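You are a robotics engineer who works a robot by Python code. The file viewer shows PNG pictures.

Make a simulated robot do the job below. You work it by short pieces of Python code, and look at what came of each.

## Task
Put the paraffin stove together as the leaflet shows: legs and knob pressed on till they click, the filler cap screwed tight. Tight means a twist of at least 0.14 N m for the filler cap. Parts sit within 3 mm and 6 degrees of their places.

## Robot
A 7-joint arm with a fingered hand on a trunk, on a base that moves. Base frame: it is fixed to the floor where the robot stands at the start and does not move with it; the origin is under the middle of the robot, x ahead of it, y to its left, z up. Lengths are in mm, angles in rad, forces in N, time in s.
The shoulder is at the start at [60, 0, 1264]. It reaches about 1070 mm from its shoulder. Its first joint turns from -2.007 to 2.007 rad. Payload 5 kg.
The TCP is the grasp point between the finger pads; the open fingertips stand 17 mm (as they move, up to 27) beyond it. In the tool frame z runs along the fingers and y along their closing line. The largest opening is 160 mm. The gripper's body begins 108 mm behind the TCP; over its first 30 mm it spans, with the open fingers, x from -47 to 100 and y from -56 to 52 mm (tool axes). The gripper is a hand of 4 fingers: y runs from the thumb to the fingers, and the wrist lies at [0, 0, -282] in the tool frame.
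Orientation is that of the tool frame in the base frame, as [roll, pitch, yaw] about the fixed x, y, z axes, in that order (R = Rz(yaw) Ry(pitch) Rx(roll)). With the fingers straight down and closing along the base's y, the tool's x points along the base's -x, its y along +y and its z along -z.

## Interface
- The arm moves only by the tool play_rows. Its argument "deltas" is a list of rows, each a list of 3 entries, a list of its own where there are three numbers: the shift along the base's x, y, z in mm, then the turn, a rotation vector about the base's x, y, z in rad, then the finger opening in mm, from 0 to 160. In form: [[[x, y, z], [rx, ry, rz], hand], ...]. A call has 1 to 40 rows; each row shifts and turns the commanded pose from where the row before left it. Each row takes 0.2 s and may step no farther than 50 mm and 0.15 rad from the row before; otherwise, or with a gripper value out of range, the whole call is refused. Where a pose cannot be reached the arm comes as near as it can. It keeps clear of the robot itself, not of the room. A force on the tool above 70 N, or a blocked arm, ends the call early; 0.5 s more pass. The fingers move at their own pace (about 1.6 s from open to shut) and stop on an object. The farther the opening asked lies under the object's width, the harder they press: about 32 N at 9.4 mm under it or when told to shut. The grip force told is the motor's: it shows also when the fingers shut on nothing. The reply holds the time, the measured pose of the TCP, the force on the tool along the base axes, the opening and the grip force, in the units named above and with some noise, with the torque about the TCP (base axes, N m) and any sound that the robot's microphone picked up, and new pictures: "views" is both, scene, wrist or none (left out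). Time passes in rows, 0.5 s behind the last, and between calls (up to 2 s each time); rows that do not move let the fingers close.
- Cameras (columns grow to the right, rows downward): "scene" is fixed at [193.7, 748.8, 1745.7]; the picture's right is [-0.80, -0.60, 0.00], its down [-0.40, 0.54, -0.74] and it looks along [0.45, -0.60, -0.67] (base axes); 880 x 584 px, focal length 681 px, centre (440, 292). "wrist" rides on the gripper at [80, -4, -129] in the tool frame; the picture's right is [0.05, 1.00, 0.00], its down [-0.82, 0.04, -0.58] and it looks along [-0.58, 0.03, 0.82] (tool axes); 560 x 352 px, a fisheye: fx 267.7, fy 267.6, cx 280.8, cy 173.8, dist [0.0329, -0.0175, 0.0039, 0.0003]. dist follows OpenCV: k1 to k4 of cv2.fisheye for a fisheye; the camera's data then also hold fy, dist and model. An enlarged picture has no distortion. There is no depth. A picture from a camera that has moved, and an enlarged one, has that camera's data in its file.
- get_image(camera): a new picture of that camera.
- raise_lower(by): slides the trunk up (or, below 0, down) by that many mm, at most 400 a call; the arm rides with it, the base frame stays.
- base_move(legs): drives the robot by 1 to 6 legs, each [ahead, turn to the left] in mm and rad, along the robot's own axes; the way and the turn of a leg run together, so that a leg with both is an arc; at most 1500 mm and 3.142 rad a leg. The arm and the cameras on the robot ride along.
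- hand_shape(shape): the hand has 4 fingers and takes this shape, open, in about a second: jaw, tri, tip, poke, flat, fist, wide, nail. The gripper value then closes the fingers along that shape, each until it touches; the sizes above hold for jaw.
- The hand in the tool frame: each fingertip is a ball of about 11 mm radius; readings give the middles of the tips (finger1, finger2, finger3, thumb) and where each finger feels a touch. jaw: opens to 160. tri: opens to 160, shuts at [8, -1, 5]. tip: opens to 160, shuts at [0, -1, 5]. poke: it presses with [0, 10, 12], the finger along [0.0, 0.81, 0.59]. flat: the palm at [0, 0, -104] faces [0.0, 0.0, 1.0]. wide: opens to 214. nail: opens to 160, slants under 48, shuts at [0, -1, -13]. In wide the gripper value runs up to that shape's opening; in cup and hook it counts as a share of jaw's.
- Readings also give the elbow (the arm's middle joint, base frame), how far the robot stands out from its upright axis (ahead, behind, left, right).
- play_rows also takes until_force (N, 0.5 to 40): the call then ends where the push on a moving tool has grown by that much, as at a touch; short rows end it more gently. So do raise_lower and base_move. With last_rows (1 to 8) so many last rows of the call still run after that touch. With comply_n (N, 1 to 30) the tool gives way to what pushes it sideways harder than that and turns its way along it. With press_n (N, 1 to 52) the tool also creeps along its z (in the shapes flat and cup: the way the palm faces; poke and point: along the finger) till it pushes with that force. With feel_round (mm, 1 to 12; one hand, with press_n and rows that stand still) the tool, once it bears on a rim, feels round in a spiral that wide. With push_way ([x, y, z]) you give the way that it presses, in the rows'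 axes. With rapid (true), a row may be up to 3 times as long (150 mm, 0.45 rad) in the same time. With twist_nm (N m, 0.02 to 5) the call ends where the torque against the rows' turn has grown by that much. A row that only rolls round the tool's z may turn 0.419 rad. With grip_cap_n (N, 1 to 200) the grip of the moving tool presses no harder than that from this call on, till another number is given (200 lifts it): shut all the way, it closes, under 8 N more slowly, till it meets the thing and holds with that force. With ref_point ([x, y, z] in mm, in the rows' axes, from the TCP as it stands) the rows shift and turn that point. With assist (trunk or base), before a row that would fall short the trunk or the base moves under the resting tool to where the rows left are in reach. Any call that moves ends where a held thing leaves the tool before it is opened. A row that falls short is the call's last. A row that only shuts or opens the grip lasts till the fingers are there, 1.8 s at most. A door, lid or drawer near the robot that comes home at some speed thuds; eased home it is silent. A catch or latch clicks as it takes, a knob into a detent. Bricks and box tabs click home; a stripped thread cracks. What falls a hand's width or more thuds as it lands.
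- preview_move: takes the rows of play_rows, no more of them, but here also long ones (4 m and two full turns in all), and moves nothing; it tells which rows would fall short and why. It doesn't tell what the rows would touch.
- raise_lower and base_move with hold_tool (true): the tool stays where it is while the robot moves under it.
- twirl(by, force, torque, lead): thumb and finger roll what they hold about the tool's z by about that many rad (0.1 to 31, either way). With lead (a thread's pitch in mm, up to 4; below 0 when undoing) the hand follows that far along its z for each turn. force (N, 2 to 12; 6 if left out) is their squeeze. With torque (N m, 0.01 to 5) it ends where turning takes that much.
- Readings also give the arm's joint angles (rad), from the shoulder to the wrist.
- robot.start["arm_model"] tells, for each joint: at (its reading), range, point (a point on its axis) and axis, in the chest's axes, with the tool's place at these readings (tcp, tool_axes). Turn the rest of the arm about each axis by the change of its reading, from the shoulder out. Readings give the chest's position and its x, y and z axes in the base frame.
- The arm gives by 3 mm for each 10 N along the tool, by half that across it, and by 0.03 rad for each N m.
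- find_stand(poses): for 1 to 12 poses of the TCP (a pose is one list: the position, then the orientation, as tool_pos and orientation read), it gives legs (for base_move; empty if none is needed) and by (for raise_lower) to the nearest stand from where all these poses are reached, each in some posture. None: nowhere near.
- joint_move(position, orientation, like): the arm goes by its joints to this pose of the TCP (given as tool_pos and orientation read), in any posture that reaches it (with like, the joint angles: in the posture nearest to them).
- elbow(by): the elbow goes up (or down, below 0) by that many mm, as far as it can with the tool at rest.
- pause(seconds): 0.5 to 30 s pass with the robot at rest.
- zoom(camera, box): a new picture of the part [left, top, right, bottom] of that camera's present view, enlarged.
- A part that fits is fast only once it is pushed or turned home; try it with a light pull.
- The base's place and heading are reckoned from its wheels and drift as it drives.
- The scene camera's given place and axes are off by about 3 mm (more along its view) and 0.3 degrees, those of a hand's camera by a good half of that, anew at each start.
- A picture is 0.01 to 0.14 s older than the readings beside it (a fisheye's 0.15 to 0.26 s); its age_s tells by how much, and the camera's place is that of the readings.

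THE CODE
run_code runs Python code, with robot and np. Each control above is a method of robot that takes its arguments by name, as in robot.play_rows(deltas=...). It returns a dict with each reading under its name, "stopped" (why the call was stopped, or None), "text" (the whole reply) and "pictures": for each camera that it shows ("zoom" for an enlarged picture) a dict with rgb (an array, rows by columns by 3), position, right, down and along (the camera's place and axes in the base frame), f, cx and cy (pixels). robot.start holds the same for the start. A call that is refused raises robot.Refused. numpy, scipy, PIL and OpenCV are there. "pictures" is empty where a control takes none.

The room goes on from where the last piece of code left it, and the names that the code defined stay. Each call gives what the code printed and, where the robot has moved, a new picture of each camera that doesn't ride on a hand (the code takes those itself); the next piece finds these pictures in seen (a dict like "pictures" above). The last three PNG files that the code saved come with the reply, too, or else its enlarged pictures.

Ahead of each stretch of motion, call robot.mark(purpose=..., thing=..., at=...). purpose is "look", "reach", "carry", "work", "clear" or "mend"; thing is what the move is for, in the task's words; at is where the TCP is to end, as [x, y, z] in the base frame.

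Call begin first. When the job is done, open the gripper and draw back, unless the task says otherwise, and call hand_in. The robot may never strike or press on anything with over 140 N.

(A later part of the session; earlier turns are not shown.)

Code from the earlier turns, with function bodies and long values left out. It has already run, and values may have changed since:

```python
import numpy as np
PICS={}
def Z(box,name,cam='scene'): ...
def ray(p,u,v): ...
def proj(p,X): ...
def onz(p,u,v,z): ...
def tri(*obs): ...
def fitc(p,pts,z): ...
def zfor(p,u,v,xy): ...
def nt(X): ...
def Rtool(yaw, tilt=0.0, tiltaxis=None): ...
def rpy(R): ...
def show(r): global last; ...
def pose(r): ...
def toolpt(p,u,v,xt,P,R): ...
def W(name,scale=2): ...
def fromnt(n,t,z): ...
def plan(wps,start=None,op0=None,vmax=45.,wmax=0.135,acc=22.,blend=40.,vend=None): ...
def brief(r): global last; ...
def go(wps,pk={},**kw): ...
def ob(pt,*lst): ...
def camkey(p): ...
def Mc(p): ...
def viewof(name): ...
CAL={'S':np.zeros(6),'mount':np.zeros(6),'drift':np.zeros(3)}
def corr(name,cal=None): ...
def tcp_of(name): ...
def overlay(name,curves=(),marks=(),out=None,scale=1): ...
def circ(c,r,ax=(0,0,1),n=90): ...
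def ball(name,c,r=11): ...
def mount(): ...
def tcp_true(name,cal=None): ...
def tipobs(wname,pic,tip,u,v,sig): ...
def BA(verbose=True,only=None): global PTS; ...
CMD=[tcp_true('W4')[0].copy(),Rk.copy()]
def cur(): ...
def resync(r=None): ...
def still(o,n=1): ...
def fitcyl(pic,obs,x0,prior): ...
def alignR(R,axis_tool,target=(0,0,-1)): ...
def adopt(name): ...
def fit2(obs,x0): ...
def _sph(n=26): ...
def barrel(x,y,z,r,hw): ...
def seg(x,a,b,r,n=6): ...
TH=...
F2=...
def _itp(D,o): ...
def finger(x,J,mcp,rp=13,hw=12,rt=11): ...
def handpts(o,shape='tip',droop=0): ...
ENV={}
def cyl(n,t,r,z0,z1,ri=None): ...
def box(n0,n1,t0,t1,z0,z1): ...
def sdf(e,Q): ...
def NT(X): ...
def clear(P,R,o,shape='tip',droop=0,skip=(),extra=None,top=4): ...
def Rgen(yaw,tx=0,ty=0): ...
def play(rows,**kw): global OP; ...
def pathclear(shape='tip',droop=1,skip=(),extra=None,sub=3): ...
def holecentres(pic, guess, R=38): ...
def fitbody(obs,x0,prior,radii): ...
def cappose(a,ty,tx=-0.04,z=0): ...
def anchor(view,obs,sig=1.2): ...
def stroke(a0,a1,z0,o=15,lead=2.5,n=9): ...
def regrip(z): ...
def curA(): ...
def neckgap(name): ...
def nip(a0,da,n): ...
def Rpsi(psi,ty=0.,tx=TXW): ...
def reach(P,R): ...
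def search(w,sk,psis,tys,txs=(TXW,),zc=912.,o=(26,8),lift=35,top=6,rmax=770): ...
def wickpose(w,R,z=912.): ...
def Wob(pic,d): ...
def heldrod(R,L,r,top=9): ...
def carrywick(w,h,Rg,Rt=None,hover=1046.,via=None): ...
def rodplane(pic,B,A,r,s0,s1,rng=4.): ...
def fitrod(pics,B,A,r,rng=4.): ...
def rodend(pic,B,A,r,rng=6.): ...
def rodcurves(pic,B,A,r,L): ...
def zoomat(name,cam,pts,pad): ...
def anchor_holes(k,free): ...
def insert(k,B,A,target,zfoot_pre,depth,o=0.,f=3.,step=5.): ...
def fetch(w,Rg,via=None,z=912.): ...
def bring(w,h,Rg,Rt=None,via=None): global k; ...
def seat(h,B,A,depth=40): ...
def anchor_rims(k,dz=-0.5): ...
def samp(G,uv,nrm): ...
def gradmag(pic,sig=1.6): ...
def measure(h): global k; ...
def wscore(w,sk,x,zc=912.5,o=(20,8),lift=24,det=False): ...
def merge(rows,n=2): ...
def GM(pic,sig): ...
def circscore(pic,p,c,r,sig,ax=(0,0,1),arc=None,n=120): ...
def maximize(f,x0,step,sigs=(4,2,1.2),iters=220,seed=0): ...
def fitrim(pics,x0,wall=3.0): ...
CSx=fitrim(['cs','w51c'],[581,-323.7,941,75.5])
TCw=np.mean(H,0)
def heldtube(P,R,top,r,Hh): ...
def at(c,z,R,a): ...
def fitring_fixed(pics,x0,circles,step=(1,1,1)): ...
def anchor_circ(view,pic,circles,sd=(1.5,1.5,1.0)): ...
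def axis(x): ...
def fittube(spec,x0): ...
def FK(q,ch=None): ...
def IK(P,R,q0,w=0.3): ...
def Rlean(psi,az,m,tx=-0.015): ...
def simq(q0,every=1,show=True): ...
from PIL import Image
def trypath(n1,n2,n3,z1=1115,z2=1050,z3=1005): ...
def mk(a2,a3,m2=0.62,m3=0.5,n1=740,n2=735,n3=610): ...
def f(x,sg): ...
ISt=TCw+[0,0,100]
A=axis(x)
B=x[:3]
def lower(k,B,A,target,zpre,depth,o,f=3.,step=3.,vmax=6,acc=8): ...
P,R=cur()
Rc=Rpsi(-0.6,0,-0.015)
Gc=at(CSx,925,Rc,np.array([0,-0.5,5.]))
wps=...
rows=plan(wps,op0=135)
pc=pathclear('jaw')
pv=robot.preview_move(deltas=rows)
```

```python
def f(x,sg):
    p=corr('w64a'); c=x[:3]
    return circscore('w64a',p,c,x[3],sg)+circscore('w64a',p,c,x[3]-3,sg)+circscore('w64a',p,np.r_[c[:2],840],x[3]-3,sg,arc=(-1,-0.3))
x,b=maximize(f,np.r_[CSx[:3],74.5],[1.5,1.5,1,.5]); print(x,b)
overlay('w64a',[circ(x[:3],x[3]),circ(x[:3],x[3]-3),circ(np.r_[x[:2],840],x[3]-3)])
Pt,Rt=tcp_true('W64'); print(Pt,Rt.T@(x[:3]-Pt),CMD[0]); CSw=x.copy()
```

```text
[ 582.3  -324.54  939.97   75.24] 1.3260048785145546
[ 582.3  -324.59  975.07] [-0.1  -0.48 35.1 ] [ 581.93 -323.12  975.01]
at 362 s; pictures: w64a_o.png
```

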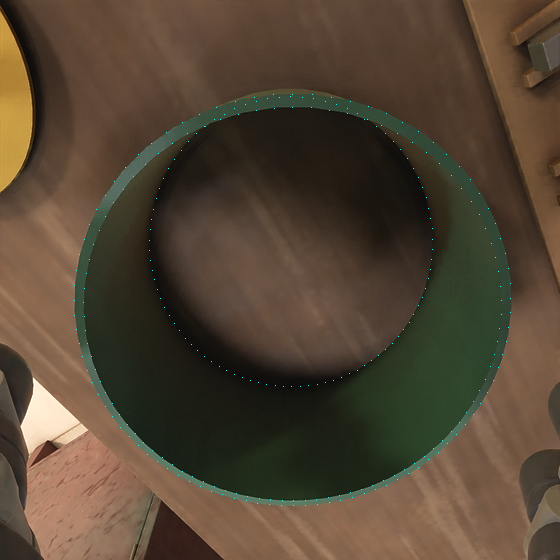

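```python
adopt('W64'); CMD[1]=Rc.copy()
Pg=at(CSw,924.,Rc,np.array([0,-0.3,5.]))
rows=plan([(Pg,Rc,160)],vmax=15,acc=10)
r=play(rows,until_force=4)
if not r['stopped']:
    r=play(still(153)+still(148)+still(144)+still(140),grip_cap_n=14); print(r.get('touch'))
W('W65')
```

```text
time_s: 364.3 | tool_pos: [582.2, -327.1, 930.6] | orientation: [3.129, -0.005, 0.747] | contact_force: [-1.0, 0.2, 0.3] | moment: [0.01, -0.03, -0.01] | grip_width: 158.7 | finger_force: 0.1 | fingertips: [[30.8, 91.0, 5.8], [0.6, 89.9, 6.2], [-30.4, 91.3, 7.4], [-0.1, -92.3, 3.6]] | joint angles: [0.644, 0.581, 0.305, 2.251, -0.585, 0.412, 0.435] | joints allow a turn about the tool's z of: [4.363, -3.84]
   meas-cmd [-0.25 -2.39  1.6 ] [0.005, -0.002, -0.003]
time_s: 365.9 | tool_pos: [580.7, -325.9, 931.1] | orientation: [3.131, -0.007, 0.745] | contact_force: [-0.1, 0.0, 2.7] | mean force: [-0.43, 0.27, 1.39] | moment: [0.04, 0.08, 0.0] | grip_width: 157.2 | finger_force: 4.9 | fingertips: [[29.1, 87.2, 7.9], [-0.5, 87.7, 7.0], [-29.9, 86.8, 7.6], [0.2, -87.2, 5.5]] | touch: [-, [-0.1, 75.9, -9.2], -, [-0.1, -72.5, -11.3]] | joint angles: [0.644, 0.581, 0.305, 2.251, -0.585, 0.412, 0.435] | joints allow a turn about the tool's z of: [4.363, -3.84]
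   meas-cmd [-1.75 -1.19  2.1 ] [0.008, -0.002, -0.005]
[None, [-0.1, 75.9, -9.2], None, [-0.1, -72.5, -11.3]]
at 366 s; pictures: scene, W65.png
```

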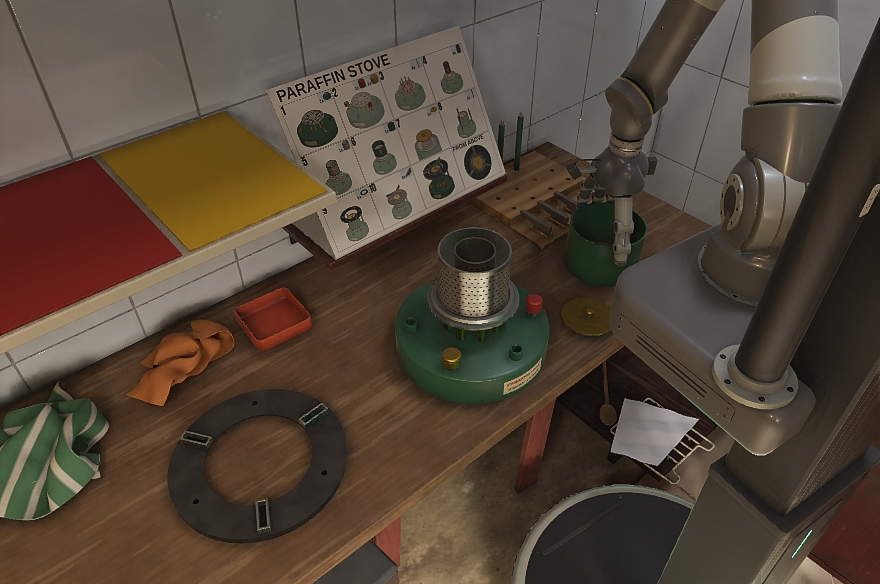

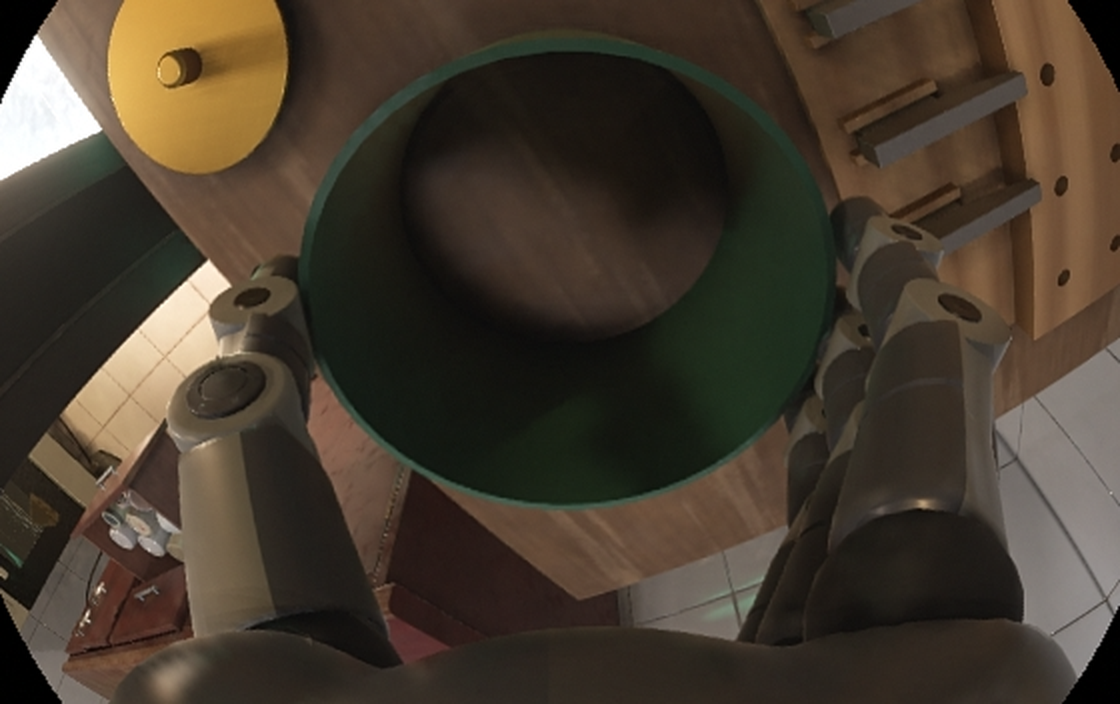

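```python
r=play(still(140,3)); print(r['touch'])
W('W66'); zoomat('h66','scene',np.r_[circ(CSw[:3],100),circ(CSw[:3]+[0,0,80],50)],4)
```

```text
time_s: 366.6 | tool_pos: [580.7, -325.9, 931.1] | orientation: [3.131, -0.007, 0.745] | contact_force: [-0.1, 0.9, 3.1] | mean force: [-0.72, 0.26, 2.09] | moment: [0.05, 0.04, 0.01] | grip_width: 157.2 | finger_force: 5.2 | fingertips: [[29.1, 87.2, 7.9], [-0.5, 87.7, 7.0], [-29.9, 86.8, 7.6], [0.2, -87.2, 5.5]] | touch: [-, [0.1, 74.9, -9.1], -, [-0.2, -73.2, -11.1]] | joint angles: [0.644, 0.581, 0.305, 2.251, -0.585, 0.412, 0.435] | joints allow a turn about the tool's z of: [4.363, -3.84]
   meas-cmd [-1.75 -1.19  2.1 ] [0.008, -0.002, -0.005]
[None, [0.1, 74.9, -9.1], None, [-0.2, -73.2, -11.1]]
at 367 s; pictures: scene, W66.png, h66.png
```

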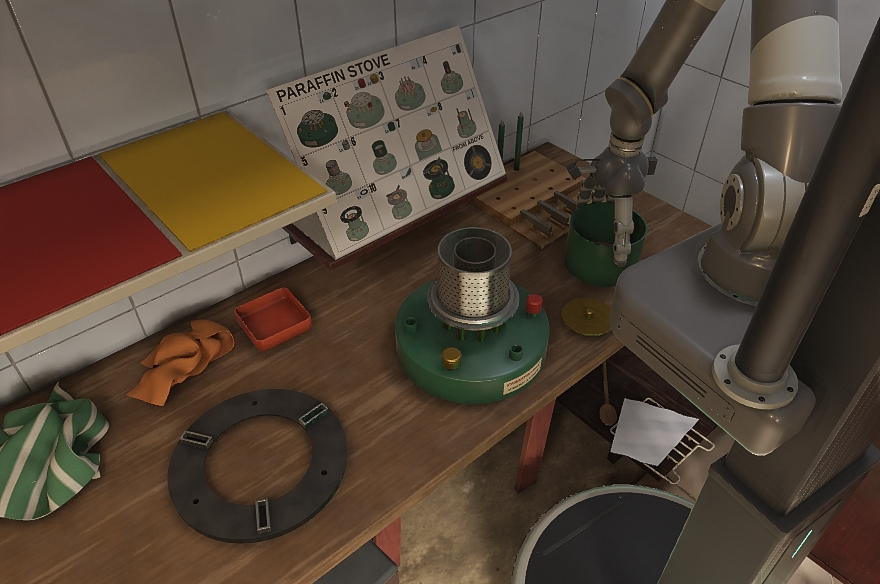

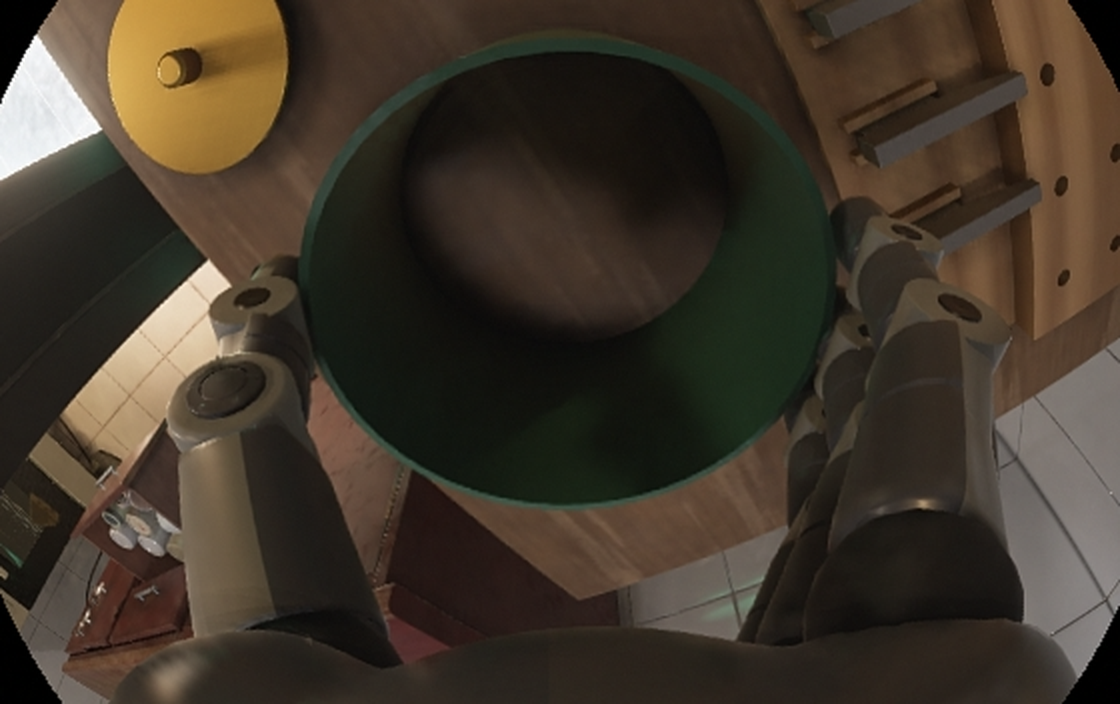

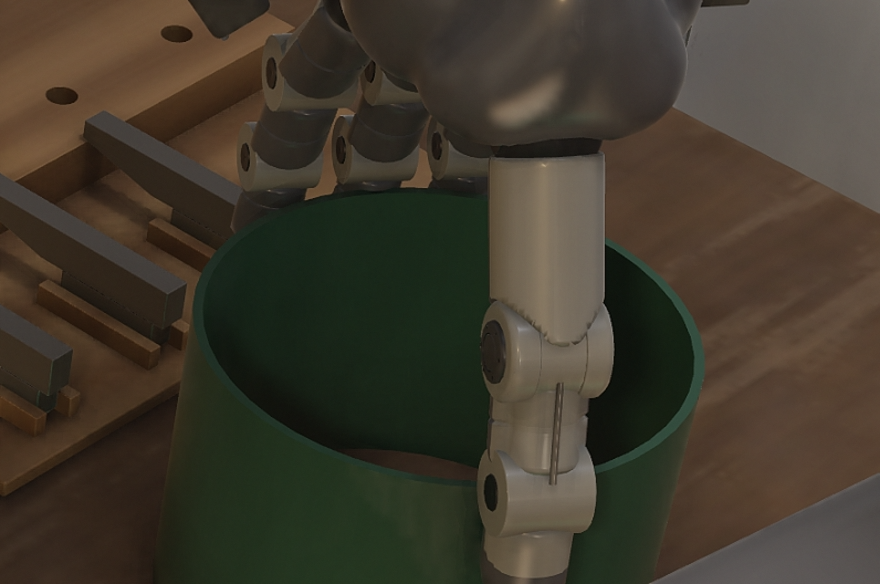

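```python
r=play(still(137,3),grip_cap_n=26); print(r['touch'])
W('W67')
```

```text
time_s: 367.5 | tool_pos: [580.7, -325.9, 931.1] | orientation: [3.131, -0.007, 0.745] | contact_force: [0.2, -0.2, 1.9] | mean force: [-0.57, 0.83, 1.88] | moment: [0.04, 0.01, 0.0] | grip_width: 157.2 | finger_force: 5.6 | fingertips: [[29.1, 87.2, 7.9], [-0.5, 87.7, 7.0], [-29.9, 86.8, 7.6], [0.2, -87.2, 5.5]] | touch: [-, [0.1, 76.3, -9.1], -, [0.1, -73.2, -11.0]] | joint angles: [0.644, 0.581, 0.305, 2.251, -0.585, 0.412, 0.435] | joints allow a turn about the tool's z of: [4.363, -3.84]
   meas-cmd [-1.75 -1.19  2.1 ] [0.008, -0.002, -0.005]
[None, [0.1, 76.3, -9.1], None, [0.1, -73.2, -11.0]]
at 368 s; pictures: scene, W67.png
```

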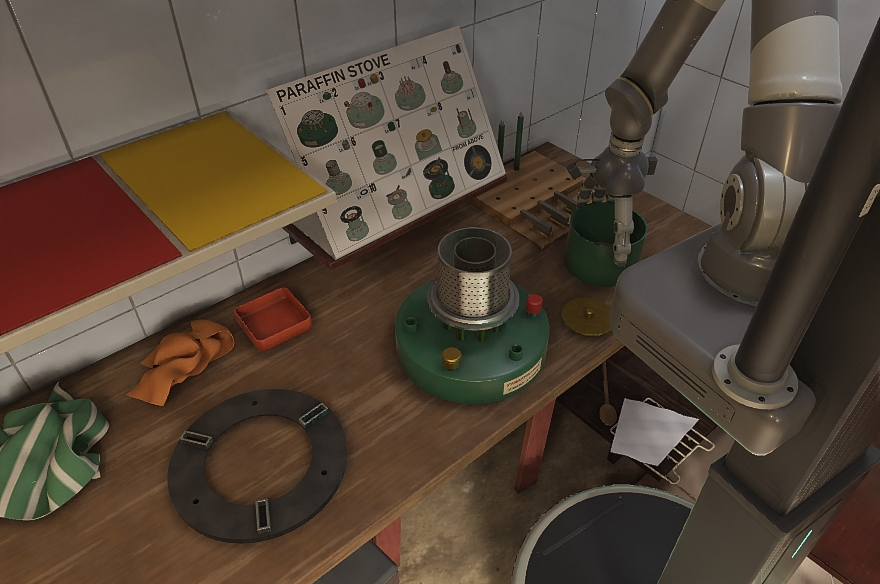

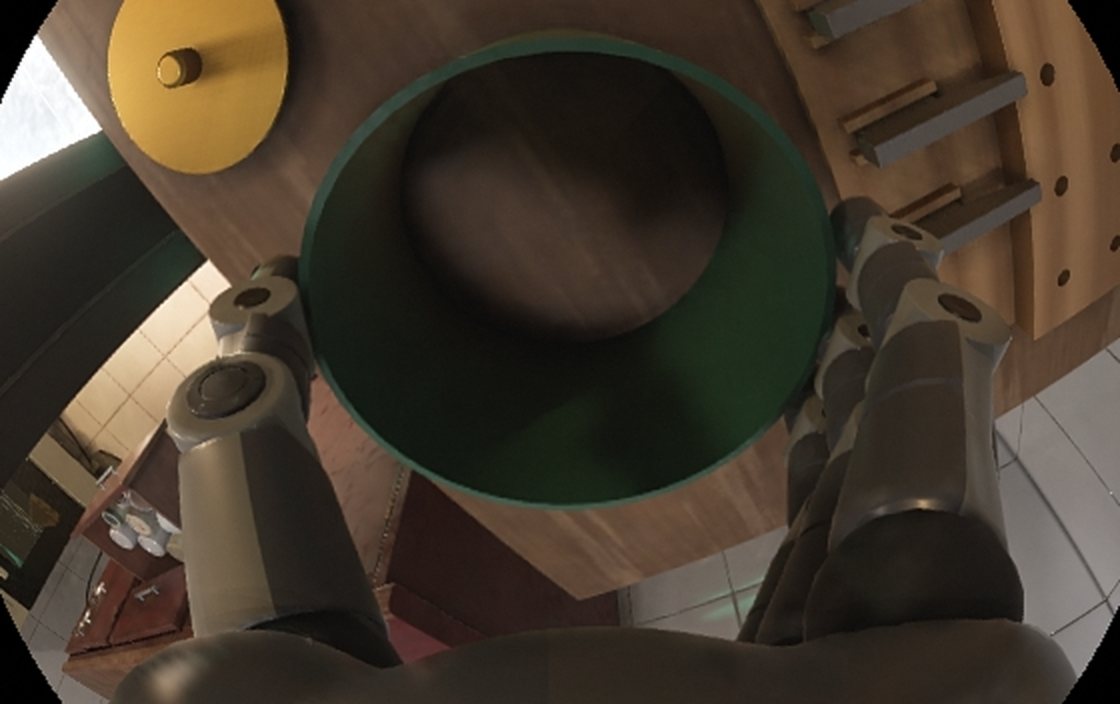

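```python
robot.mark(purpose='carry',thing='casing',at=[661.9,30.7,1055.])
r=play([[[0,0,d],[0,0,0],137.] for d in(2,3,4,3)]+still(137,2)); print(r['touch'])
W('W68')
```

```text
time_s: 369.2 | tool_pos: [581.6, -326.4, 941.7] | orientation: [3.13, -0.007, 0.745] | contact_force: [-0.5, 0.5, -2.5] | mean force: [-0.19, 0.07, -2.15] | moment: [0.0, 0.01, 0.0] | grip_width: 148.2 | finger_force: 17.8 | fingertips: [[30.5, 80.5, 8.1], [0.0, 85.3, 7.5], [-29.8, 79.9, 8.2], [-0.2, -83.9, 6.2]] | touch: [[28.1, 72.5, 3.2], [0.3, 77.5, -2.4], [-27.6, 72.0, 2.1], [0.2, -71.3, -4.2]] | joint angles: [0.663, 0.553, 0.326, 2.257, -0.572, 0.438, 0.41] | joints allow a turn about the tool's z of: [4.363, -3.84]
   meas-cmd [-0.85 -1.69  0.7 ] [0.007, -0.003, -0.005]
[[28.1, 72.5, 3.2], [0.3, 77.5, -2.4], [-27.6, 72.0, 2.1], [0.2, -71.3, -4.2]]
at 369 s; pictures: scene, W68.png
```

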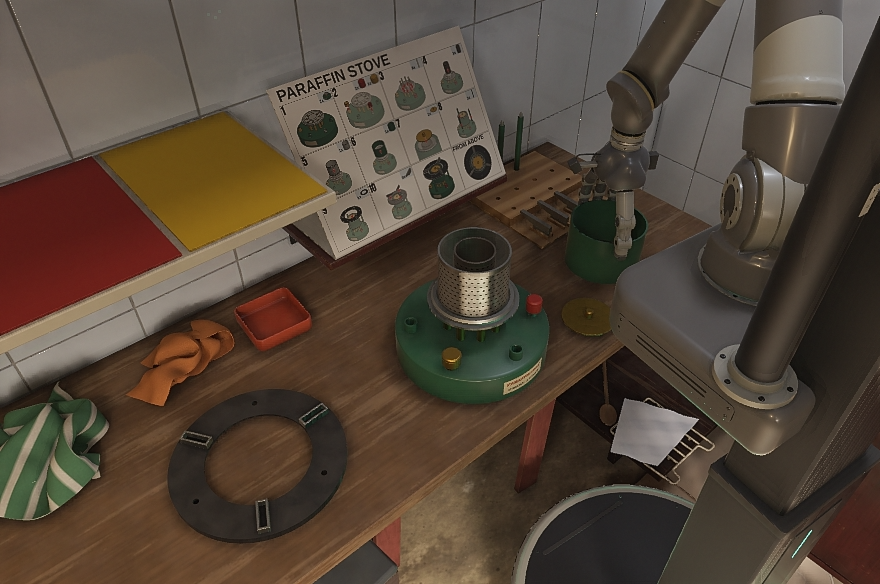

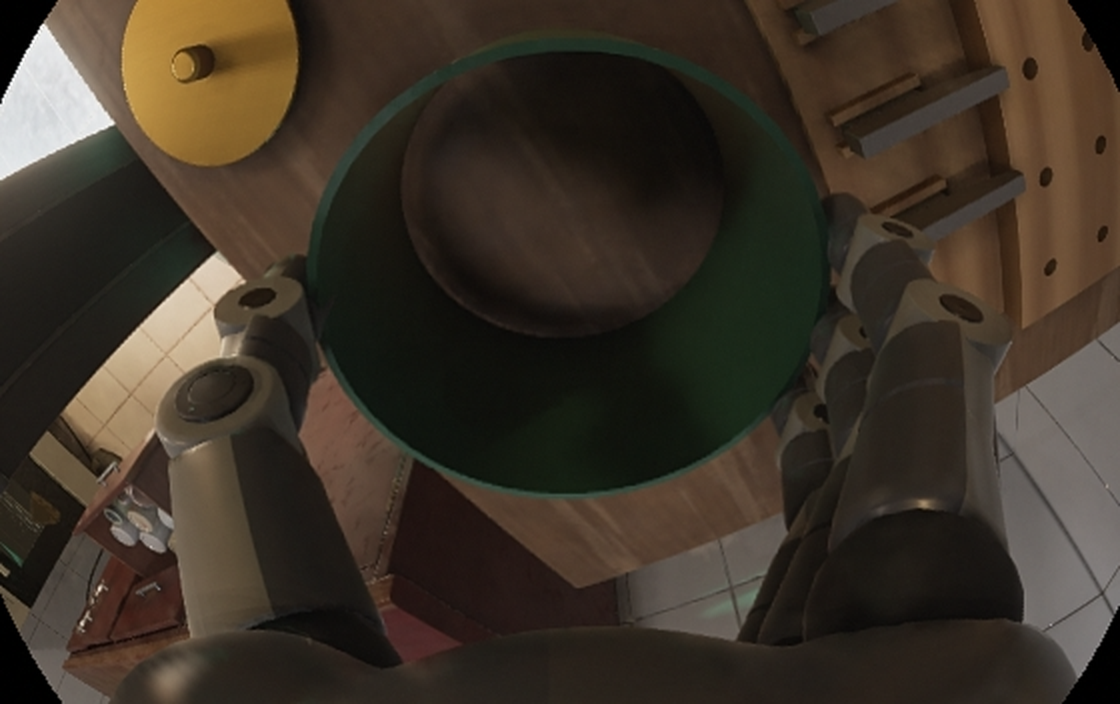

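```python
CAL['w68']=np.array([0,.8,-.5,0,0,0]); Z([140,0,430,270],'w68a','wrist')
Pt,Rt=tcp_true('W68')
x,b=fittube([('w68a',100,75,None),('w68a',100,72,None),('w68a',0,72,(-1,-0.3))],np.r_[CSw[:2],847,0,0]); print(x,b)
A=axis(x); B=x[:3]; overlay('w68a',[circ(B,72,A),circ(B+100*A,75,A),circ(B+100*A,72,A)])
a_foot=Rt.T@(B-Pt); a_top=Rt.T@(B+100*A-Pt); print(a_foot,a_top)
P,R=cur(); held=heldtube(Pt,Rt,B+100*A,75,100); ENV.pop('casing')
Rt_=Rpsi(-0.35,0,-0.015)
Pa=at(TCw,1080.,Rt_,a_foot)
wps=[(fromnt(645,-180,1120),R,137,70),(fromnt(650,-40,1178),Rpsi(-0.45,0,-0.015),137,90),(Pa,Rt_,137)]
rows=plan(wps,acc=12,vmax=40); pc=pathclear('jaw',skip=('table',),extra=held); print(len(rows),pc); pv=robot.preview_move(deltas=rows); print(pv['text'][:200])
```

```text
[ 581.91 -325.71  846.86    0.     -0.01] 1.6095454654032537
[-0.79  0.32 94.2 ] [-0.75  2.71 -5.77]
17 [(14.9, 16, 'outerS', 'held'), (15.3, 15, 'innerS', 'held'), (35.6, 1, 'lowtray', 'held'), (46.3, 2, 'sup2', 'held'), (48.6, 1, 'rail2', 'held')]
every row is in reach
fingertips at the last pose, as now bent (base frame): [[743.0, 12.0, 1168.0], [731.0, -16.0, 1169.0], [710.0, -39.0, 1167.0], [590.0, 75.0, 1167.0]]
at 369 s; pictures: scene, w68a.png, w68a_o.png
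```

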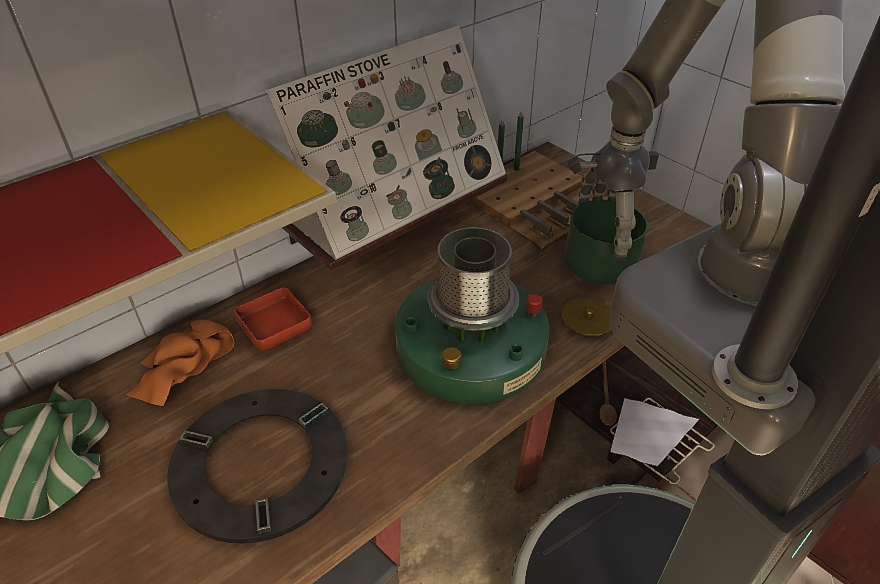

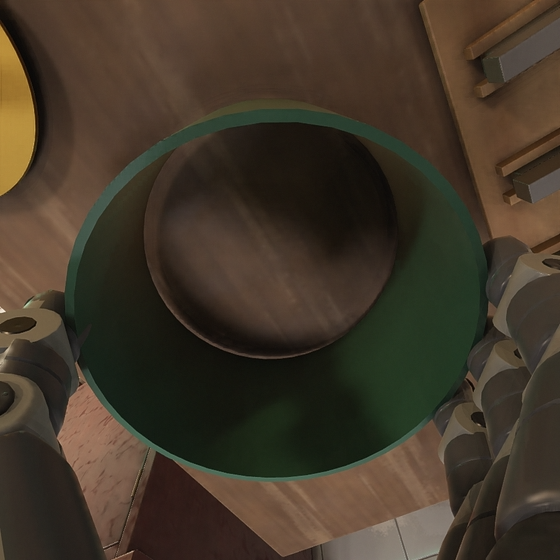

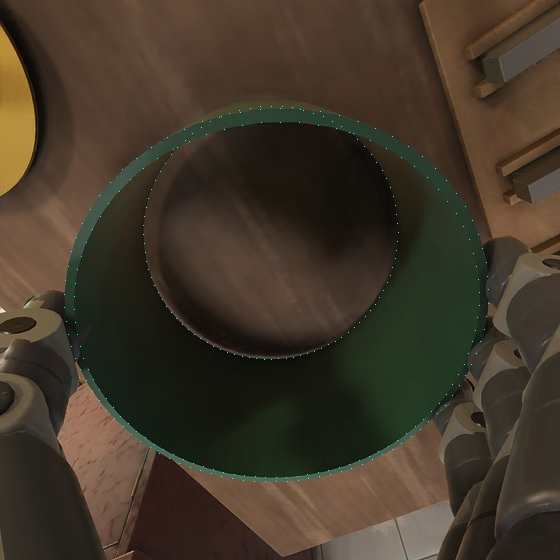

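```python
Pa=at(TCw,1083.,Rt_,a_foot); wps[1]=(fromnt(650,-40,1182),wps[1][1],137,90); wps[2]=(Pa,Rt_,137)
r=go(wps,pk=dict(acc=12,vmax=40)); print(r['touch'])
W('W69'); Z([140,0,430,270],'w69a','wrist'); zoomat('h69','scene',np.r_[circ(TCw,80),circ(TCw+[0,0,220],76)],6)
CAL['w69']=np.array([0,.8,-.5,0,0,0])
anchor_circ('w69','w69a',[(ISt,34),(ISt,31),(ISt,59),(ISt,56)])
Pt,Rt=tcp_true('W69')
x,b=fittube([('w69a',100,75,None),('w69a',100,72,None),('w69a',0,72,(-1,-0.3)),('h69',100,75,None),('h69',0,75,(1,0.1))],np.r_[Pt+Rt@a_foot,0,0]); print(x.round(3).tolist(),b,x[:3]-TCw)
A=axis(x); B=x[:3]
overlay('w69a',[circ(B,72,A),circ(B+100*A,75,A),circ(ISt,34),circ(ISt,59)])
overlay('h69',[circ(B,75,A),circ(B+100*A,75,A)])
print(Rt.T@(B-Pt),Rt.T@-A,Pt-CMD[0])
```

```text
time_s: 373.1 | tool_pos: [658.3, 31.0, 1177.3] | orientation: [3.132, -0.004, 0.993] | contact_force: [-0.2, -0.2, -2.3] | moment: [0.0, 0.0, 0.0] | grip_width: 145.3 | finger_force: 25.7 | fingertips: [[30.5, 80.5, 8.1], [-0.9, 84.7, 6.5], [-29.8, 79.9, 8.2], [0.2, -81.8, 6.4]] | touch: [[28.3, 72.1, 3.4], [0.2, 77.5, -1.4], [-28.5, 71.6, 4.7], [0.4, -71.8, 0.4]] | joint angles: [0.457, 0.033, 1.059, 2.157, -0.346, 1.122, 0.543] | joints allow a turn about the tool's z of: [2.443, -4.014]
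   meas-cmd [-2.55 -1.27  0.12] [0.006, 0.002, -0.007]
[[28.3, 72.1, 3.4], [0.2, 77.5, -1.4], [-28.5, 71.6, 4.7], [0.4, -71.8, 0.4]]
anchor w69 [0.93 1.47 0.68]
[661.089, 31.258, 1083.346, 0.007, -0.009] 2.4030203016320932 [ -0.79   0.58 118.2 ]
[-0.86  0.69 93.68] [-0.   -0.02  1.  ] [-1.05  0.39 -0.16]
at 373 s; pictures: scene, h69.png, w69a_o.png, h69_o.png
```

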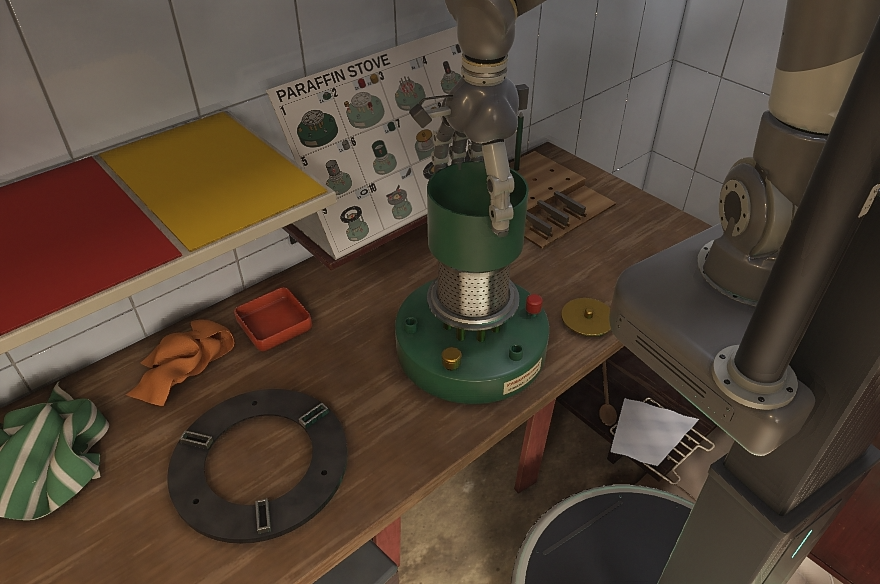

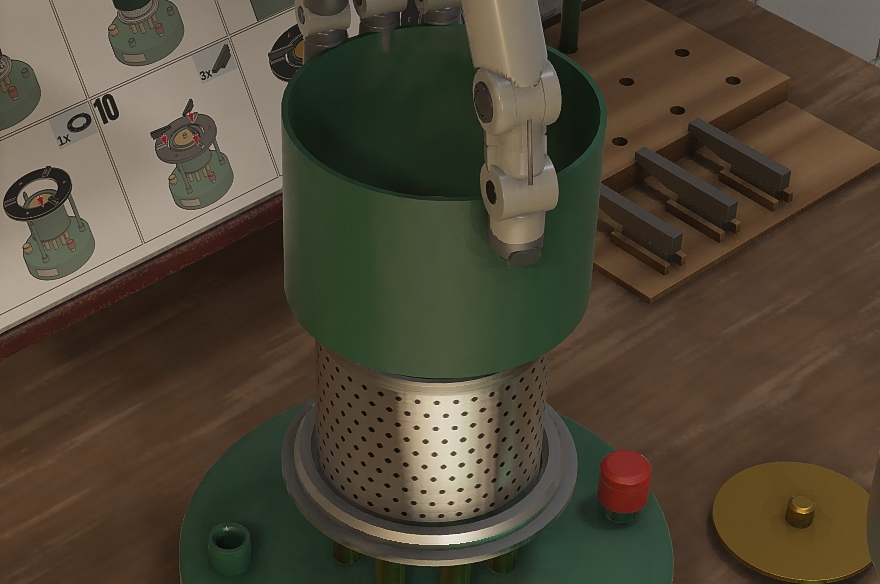

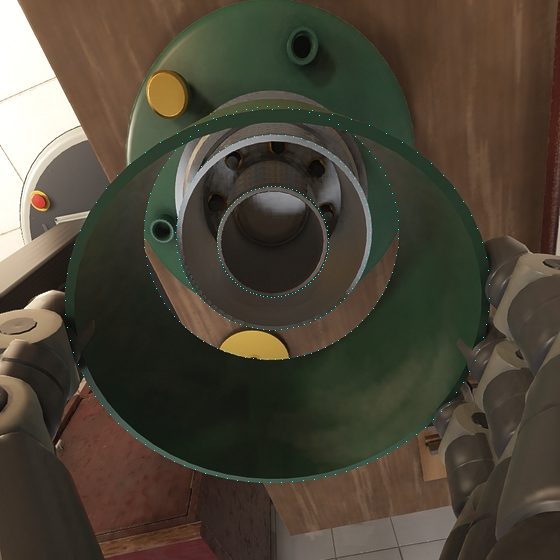

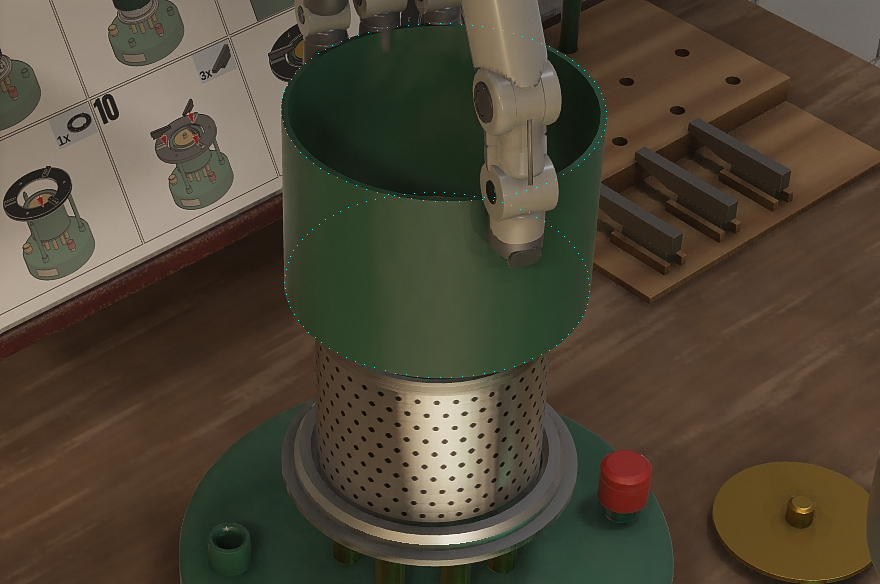

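```python
P,R=tcp_true('W69'); Bt=R.T@(B-P); dR=alignR(R,R.T@-A)@R.T
CMD[0]=P.copy(); Rn=dR@CMD[1]; Pp=np.r_[TCw[:2],981]-dR@R@Bt
r=go([(Pp,Rn,137)],pk=dict(vmax=25,acc=12,vend=6))
W('W70'); Z([140,0,430,270],'w70a','wrist'); zoomat('h70','scene',np.r_[circ(TCw,80),circ(TCw+[0,0,120],76)],6)
CAL['w70']=np.array([0,.8,-.5,0,0,0])
anchor_circ('w70','w70a',[(ISt,34),(ISt,31),(ISt,59),(ISt,56)])
Pt,Rt=tcp_true('W70')
x,b=fittube([('w70a',100,75,None),('w70a',100,72,None),('h70',100,75,None),('h70',0,75,(1,0.1))],np.r_[Pt+Rt@Bt,0,0]); print(x.round(3).tolist(),b,x[:3]-TCw, Pt+Rt@Bt-TCw)
A=axis(x); B=x[:3]
overlay('w70a',[circ(B,72,A),circ(B+100*A,75,A),circ(ISt,34),circ(ISt,59)])
overlay('h70',[circ(B,75,A),circ(B+100*A,75,A),circ(TCw,79)])
```

```text
time_s: 375.0 | tool_pos: [660.4, 29.5, 1074.8] | orientation: [3.116, -0.003, 0.995] | contact_force: [-0.2, -0.2, -1.9] | moment: [0.0, 0.04, 0.0] | grip_width: 145.2 | finger_force: 26.0 | fingertips: [[30.5, 80.5, 8.1], [-0.9, 84.7, 6.5], [-29.8, 79.9, 8.2], [0.2, -81.8, 6.4]] | touch: [[27.7, 72.0, 4.3], [0.4, 76.8, -0.9], [-27.9, 72.4, 3.5], [-0.3, -71.8, -1.0]] | joint angles: [0.279, 0.302, 0.953, 2.271, -0.623, 0.831, 0.969] | joints allow a turn about the tool's z of: [2.269, -4.363]
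   meas-cmd [ 0.46 -3.38  0.16] [0.005, -0.004, -0.005]
anchor w70 [0.78 2.26 0.82]
[662.591, 31.025, 981.798, -0.003, 0.0] 1.5906830154323213 [ 0.71  0.35 16.65] [ 0.87  0.26 16.81]
at 375 s; pictures: scene, h70.png, w70a_o.png, h70_o.png
```

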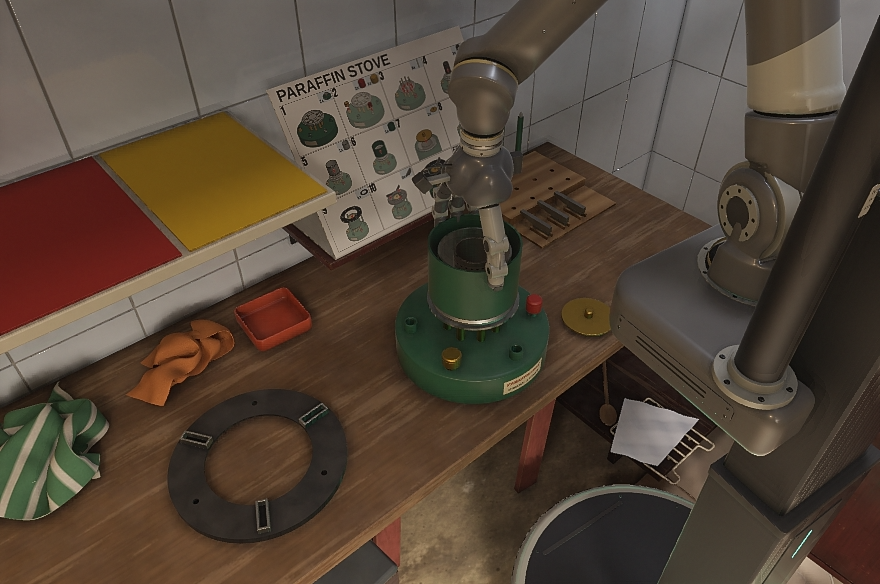

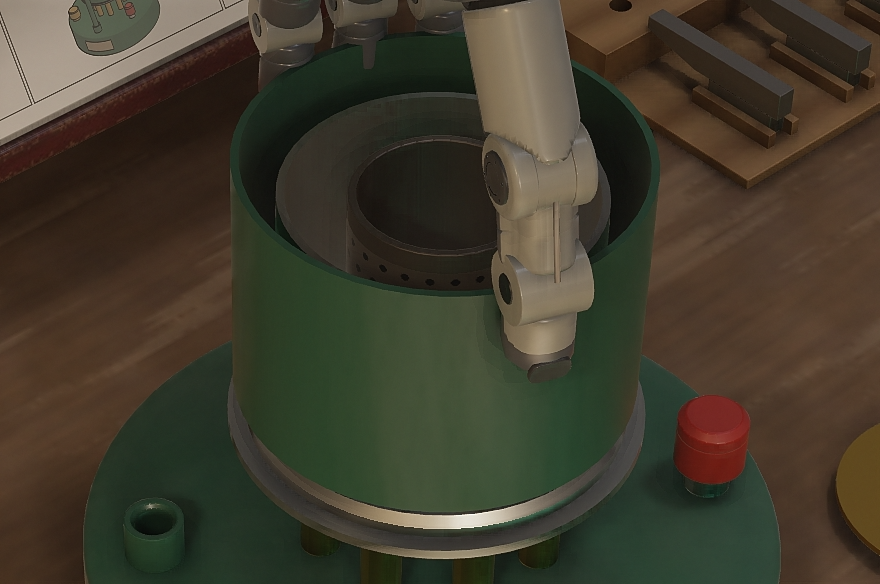

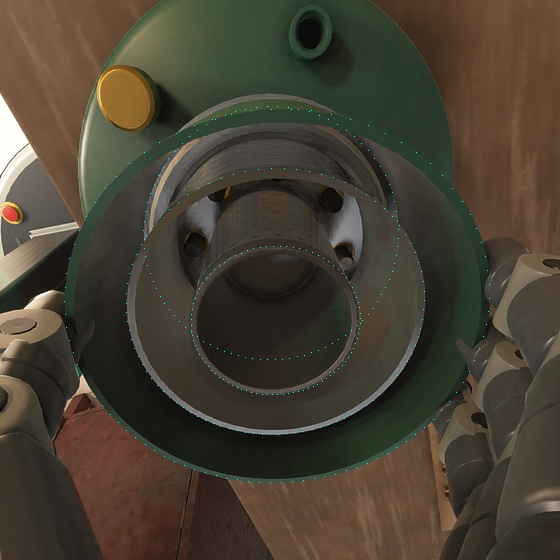

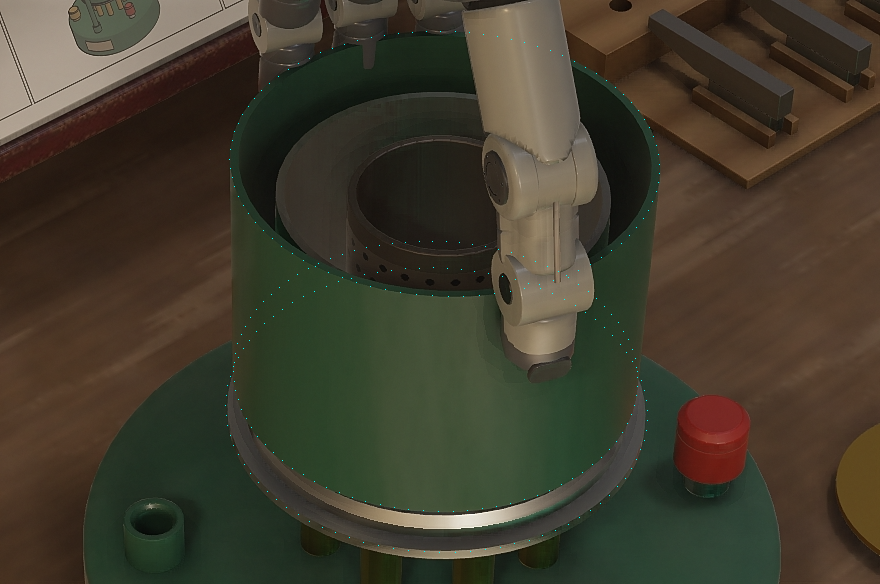

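```python
adopt('W70'); CMD[1]=Rn.copy(); z0=CMD[0][2]
r=play([[[-0.7,-0.3,-4],[0,0,0],137.]]+[[[0,0,-4],[0,0,0],137.]]*4,until_force=5)
print('foot',B[2]+CMD[0][2]-z0)
W('W71'); zoomat('h71','scene',np.r_[circ(TCw,80),circ(TCw+[0,0,120],76)],6)
overlay('h71',[circ(TCw,75),circ(TCw+[0,0,100],75),circ(TCw+[0,0,100],59)])
```

```text
time_s: 376.7 | tool_pos: [659.1, 30.2, 1058.4] | orientation: [3.116, -0.003, 0.996] | contact_force: [-0.3, 0.3, -1.5] | moment: [0.02, 0.08, 0.01] | grip_width: 145.2 | finger_force: 25.8 | fingertips: [[30.5, 80.5, 8.1], [-0.9, 84.7, 6.5], [-29.8, 79.9, 8.2], [0.2, -81.8, 6.4]] | touch: [[27.7, 71.6, 4.1], [0.0, 76.6, -0.9], [-27.0, 72.5, 3.5], [0.1, -72.2, 0.3]] | joint angles: [0.239, 0.337, 0.915, 2.281, -0.661, 0.794, 1.023] | joints allow a turn about the tool's z of: [2.269, -4.363] | stopped in row 5: the force on the tool changed by as much as was asked; the commanded pose now lies on the row's line, as far along as the tool got
foot 964.5976902169189
at 377 s; pictures: scene, W71.png, h71.png, h71_o.png
```

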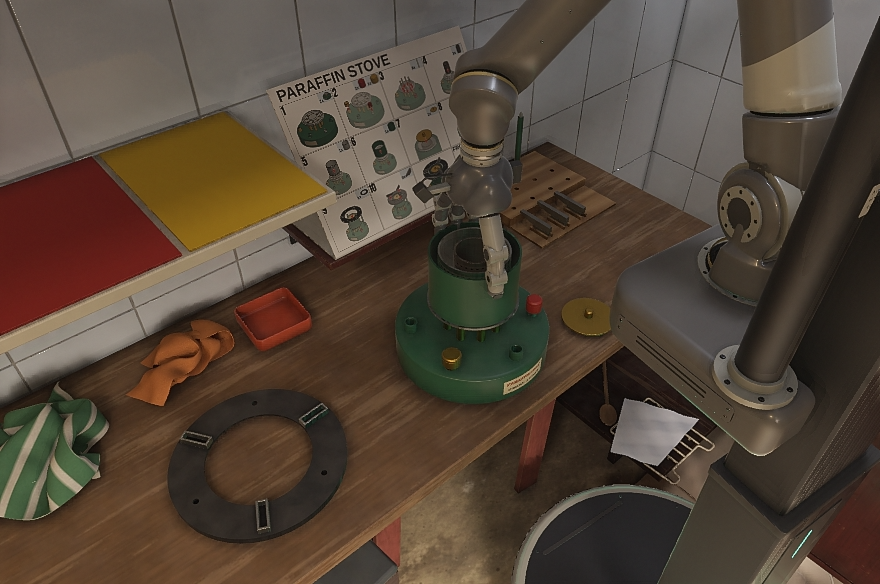

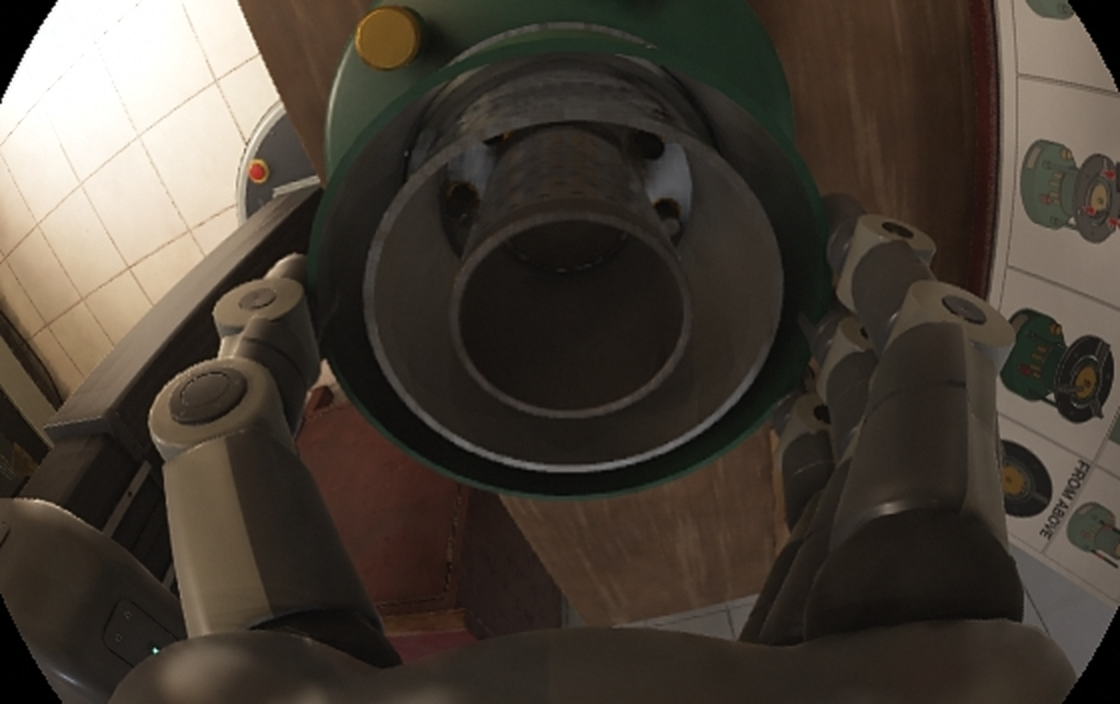

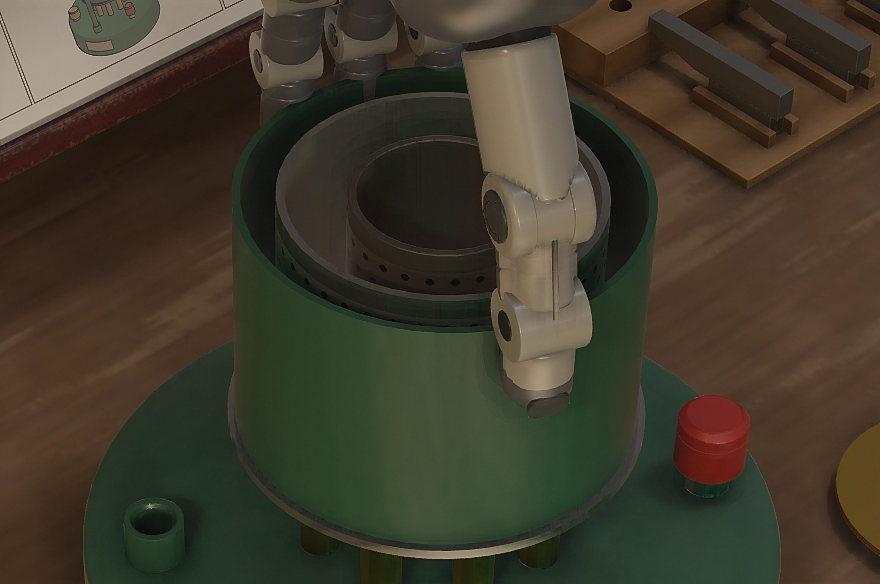

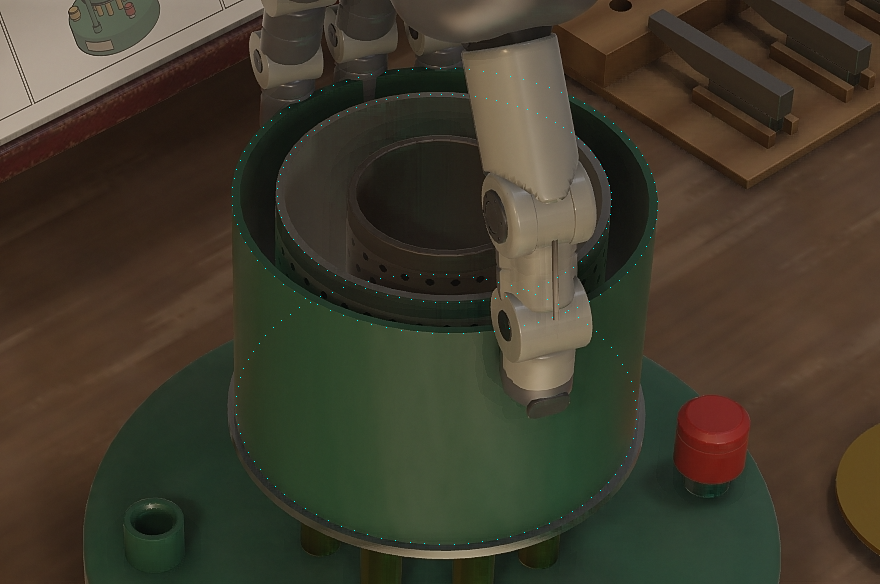

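```python
ENV['casingS']=cyl(638.8,174.5,75,965,1065,72)
Z([555,290,625,340],'h72')
CAL['w67']=np.array([0,.8,-.5,0,0,0])
im=PICS['W67']['rgb']; Image.fromarray(im[0:100,40:160]).resize((960,800),Image.LANCZOS).save('crop.png')
Z([400,115,460,170],'h72b')
```

```text
at 377 s; pictures: h72.png, crop.png, h72b.png
```

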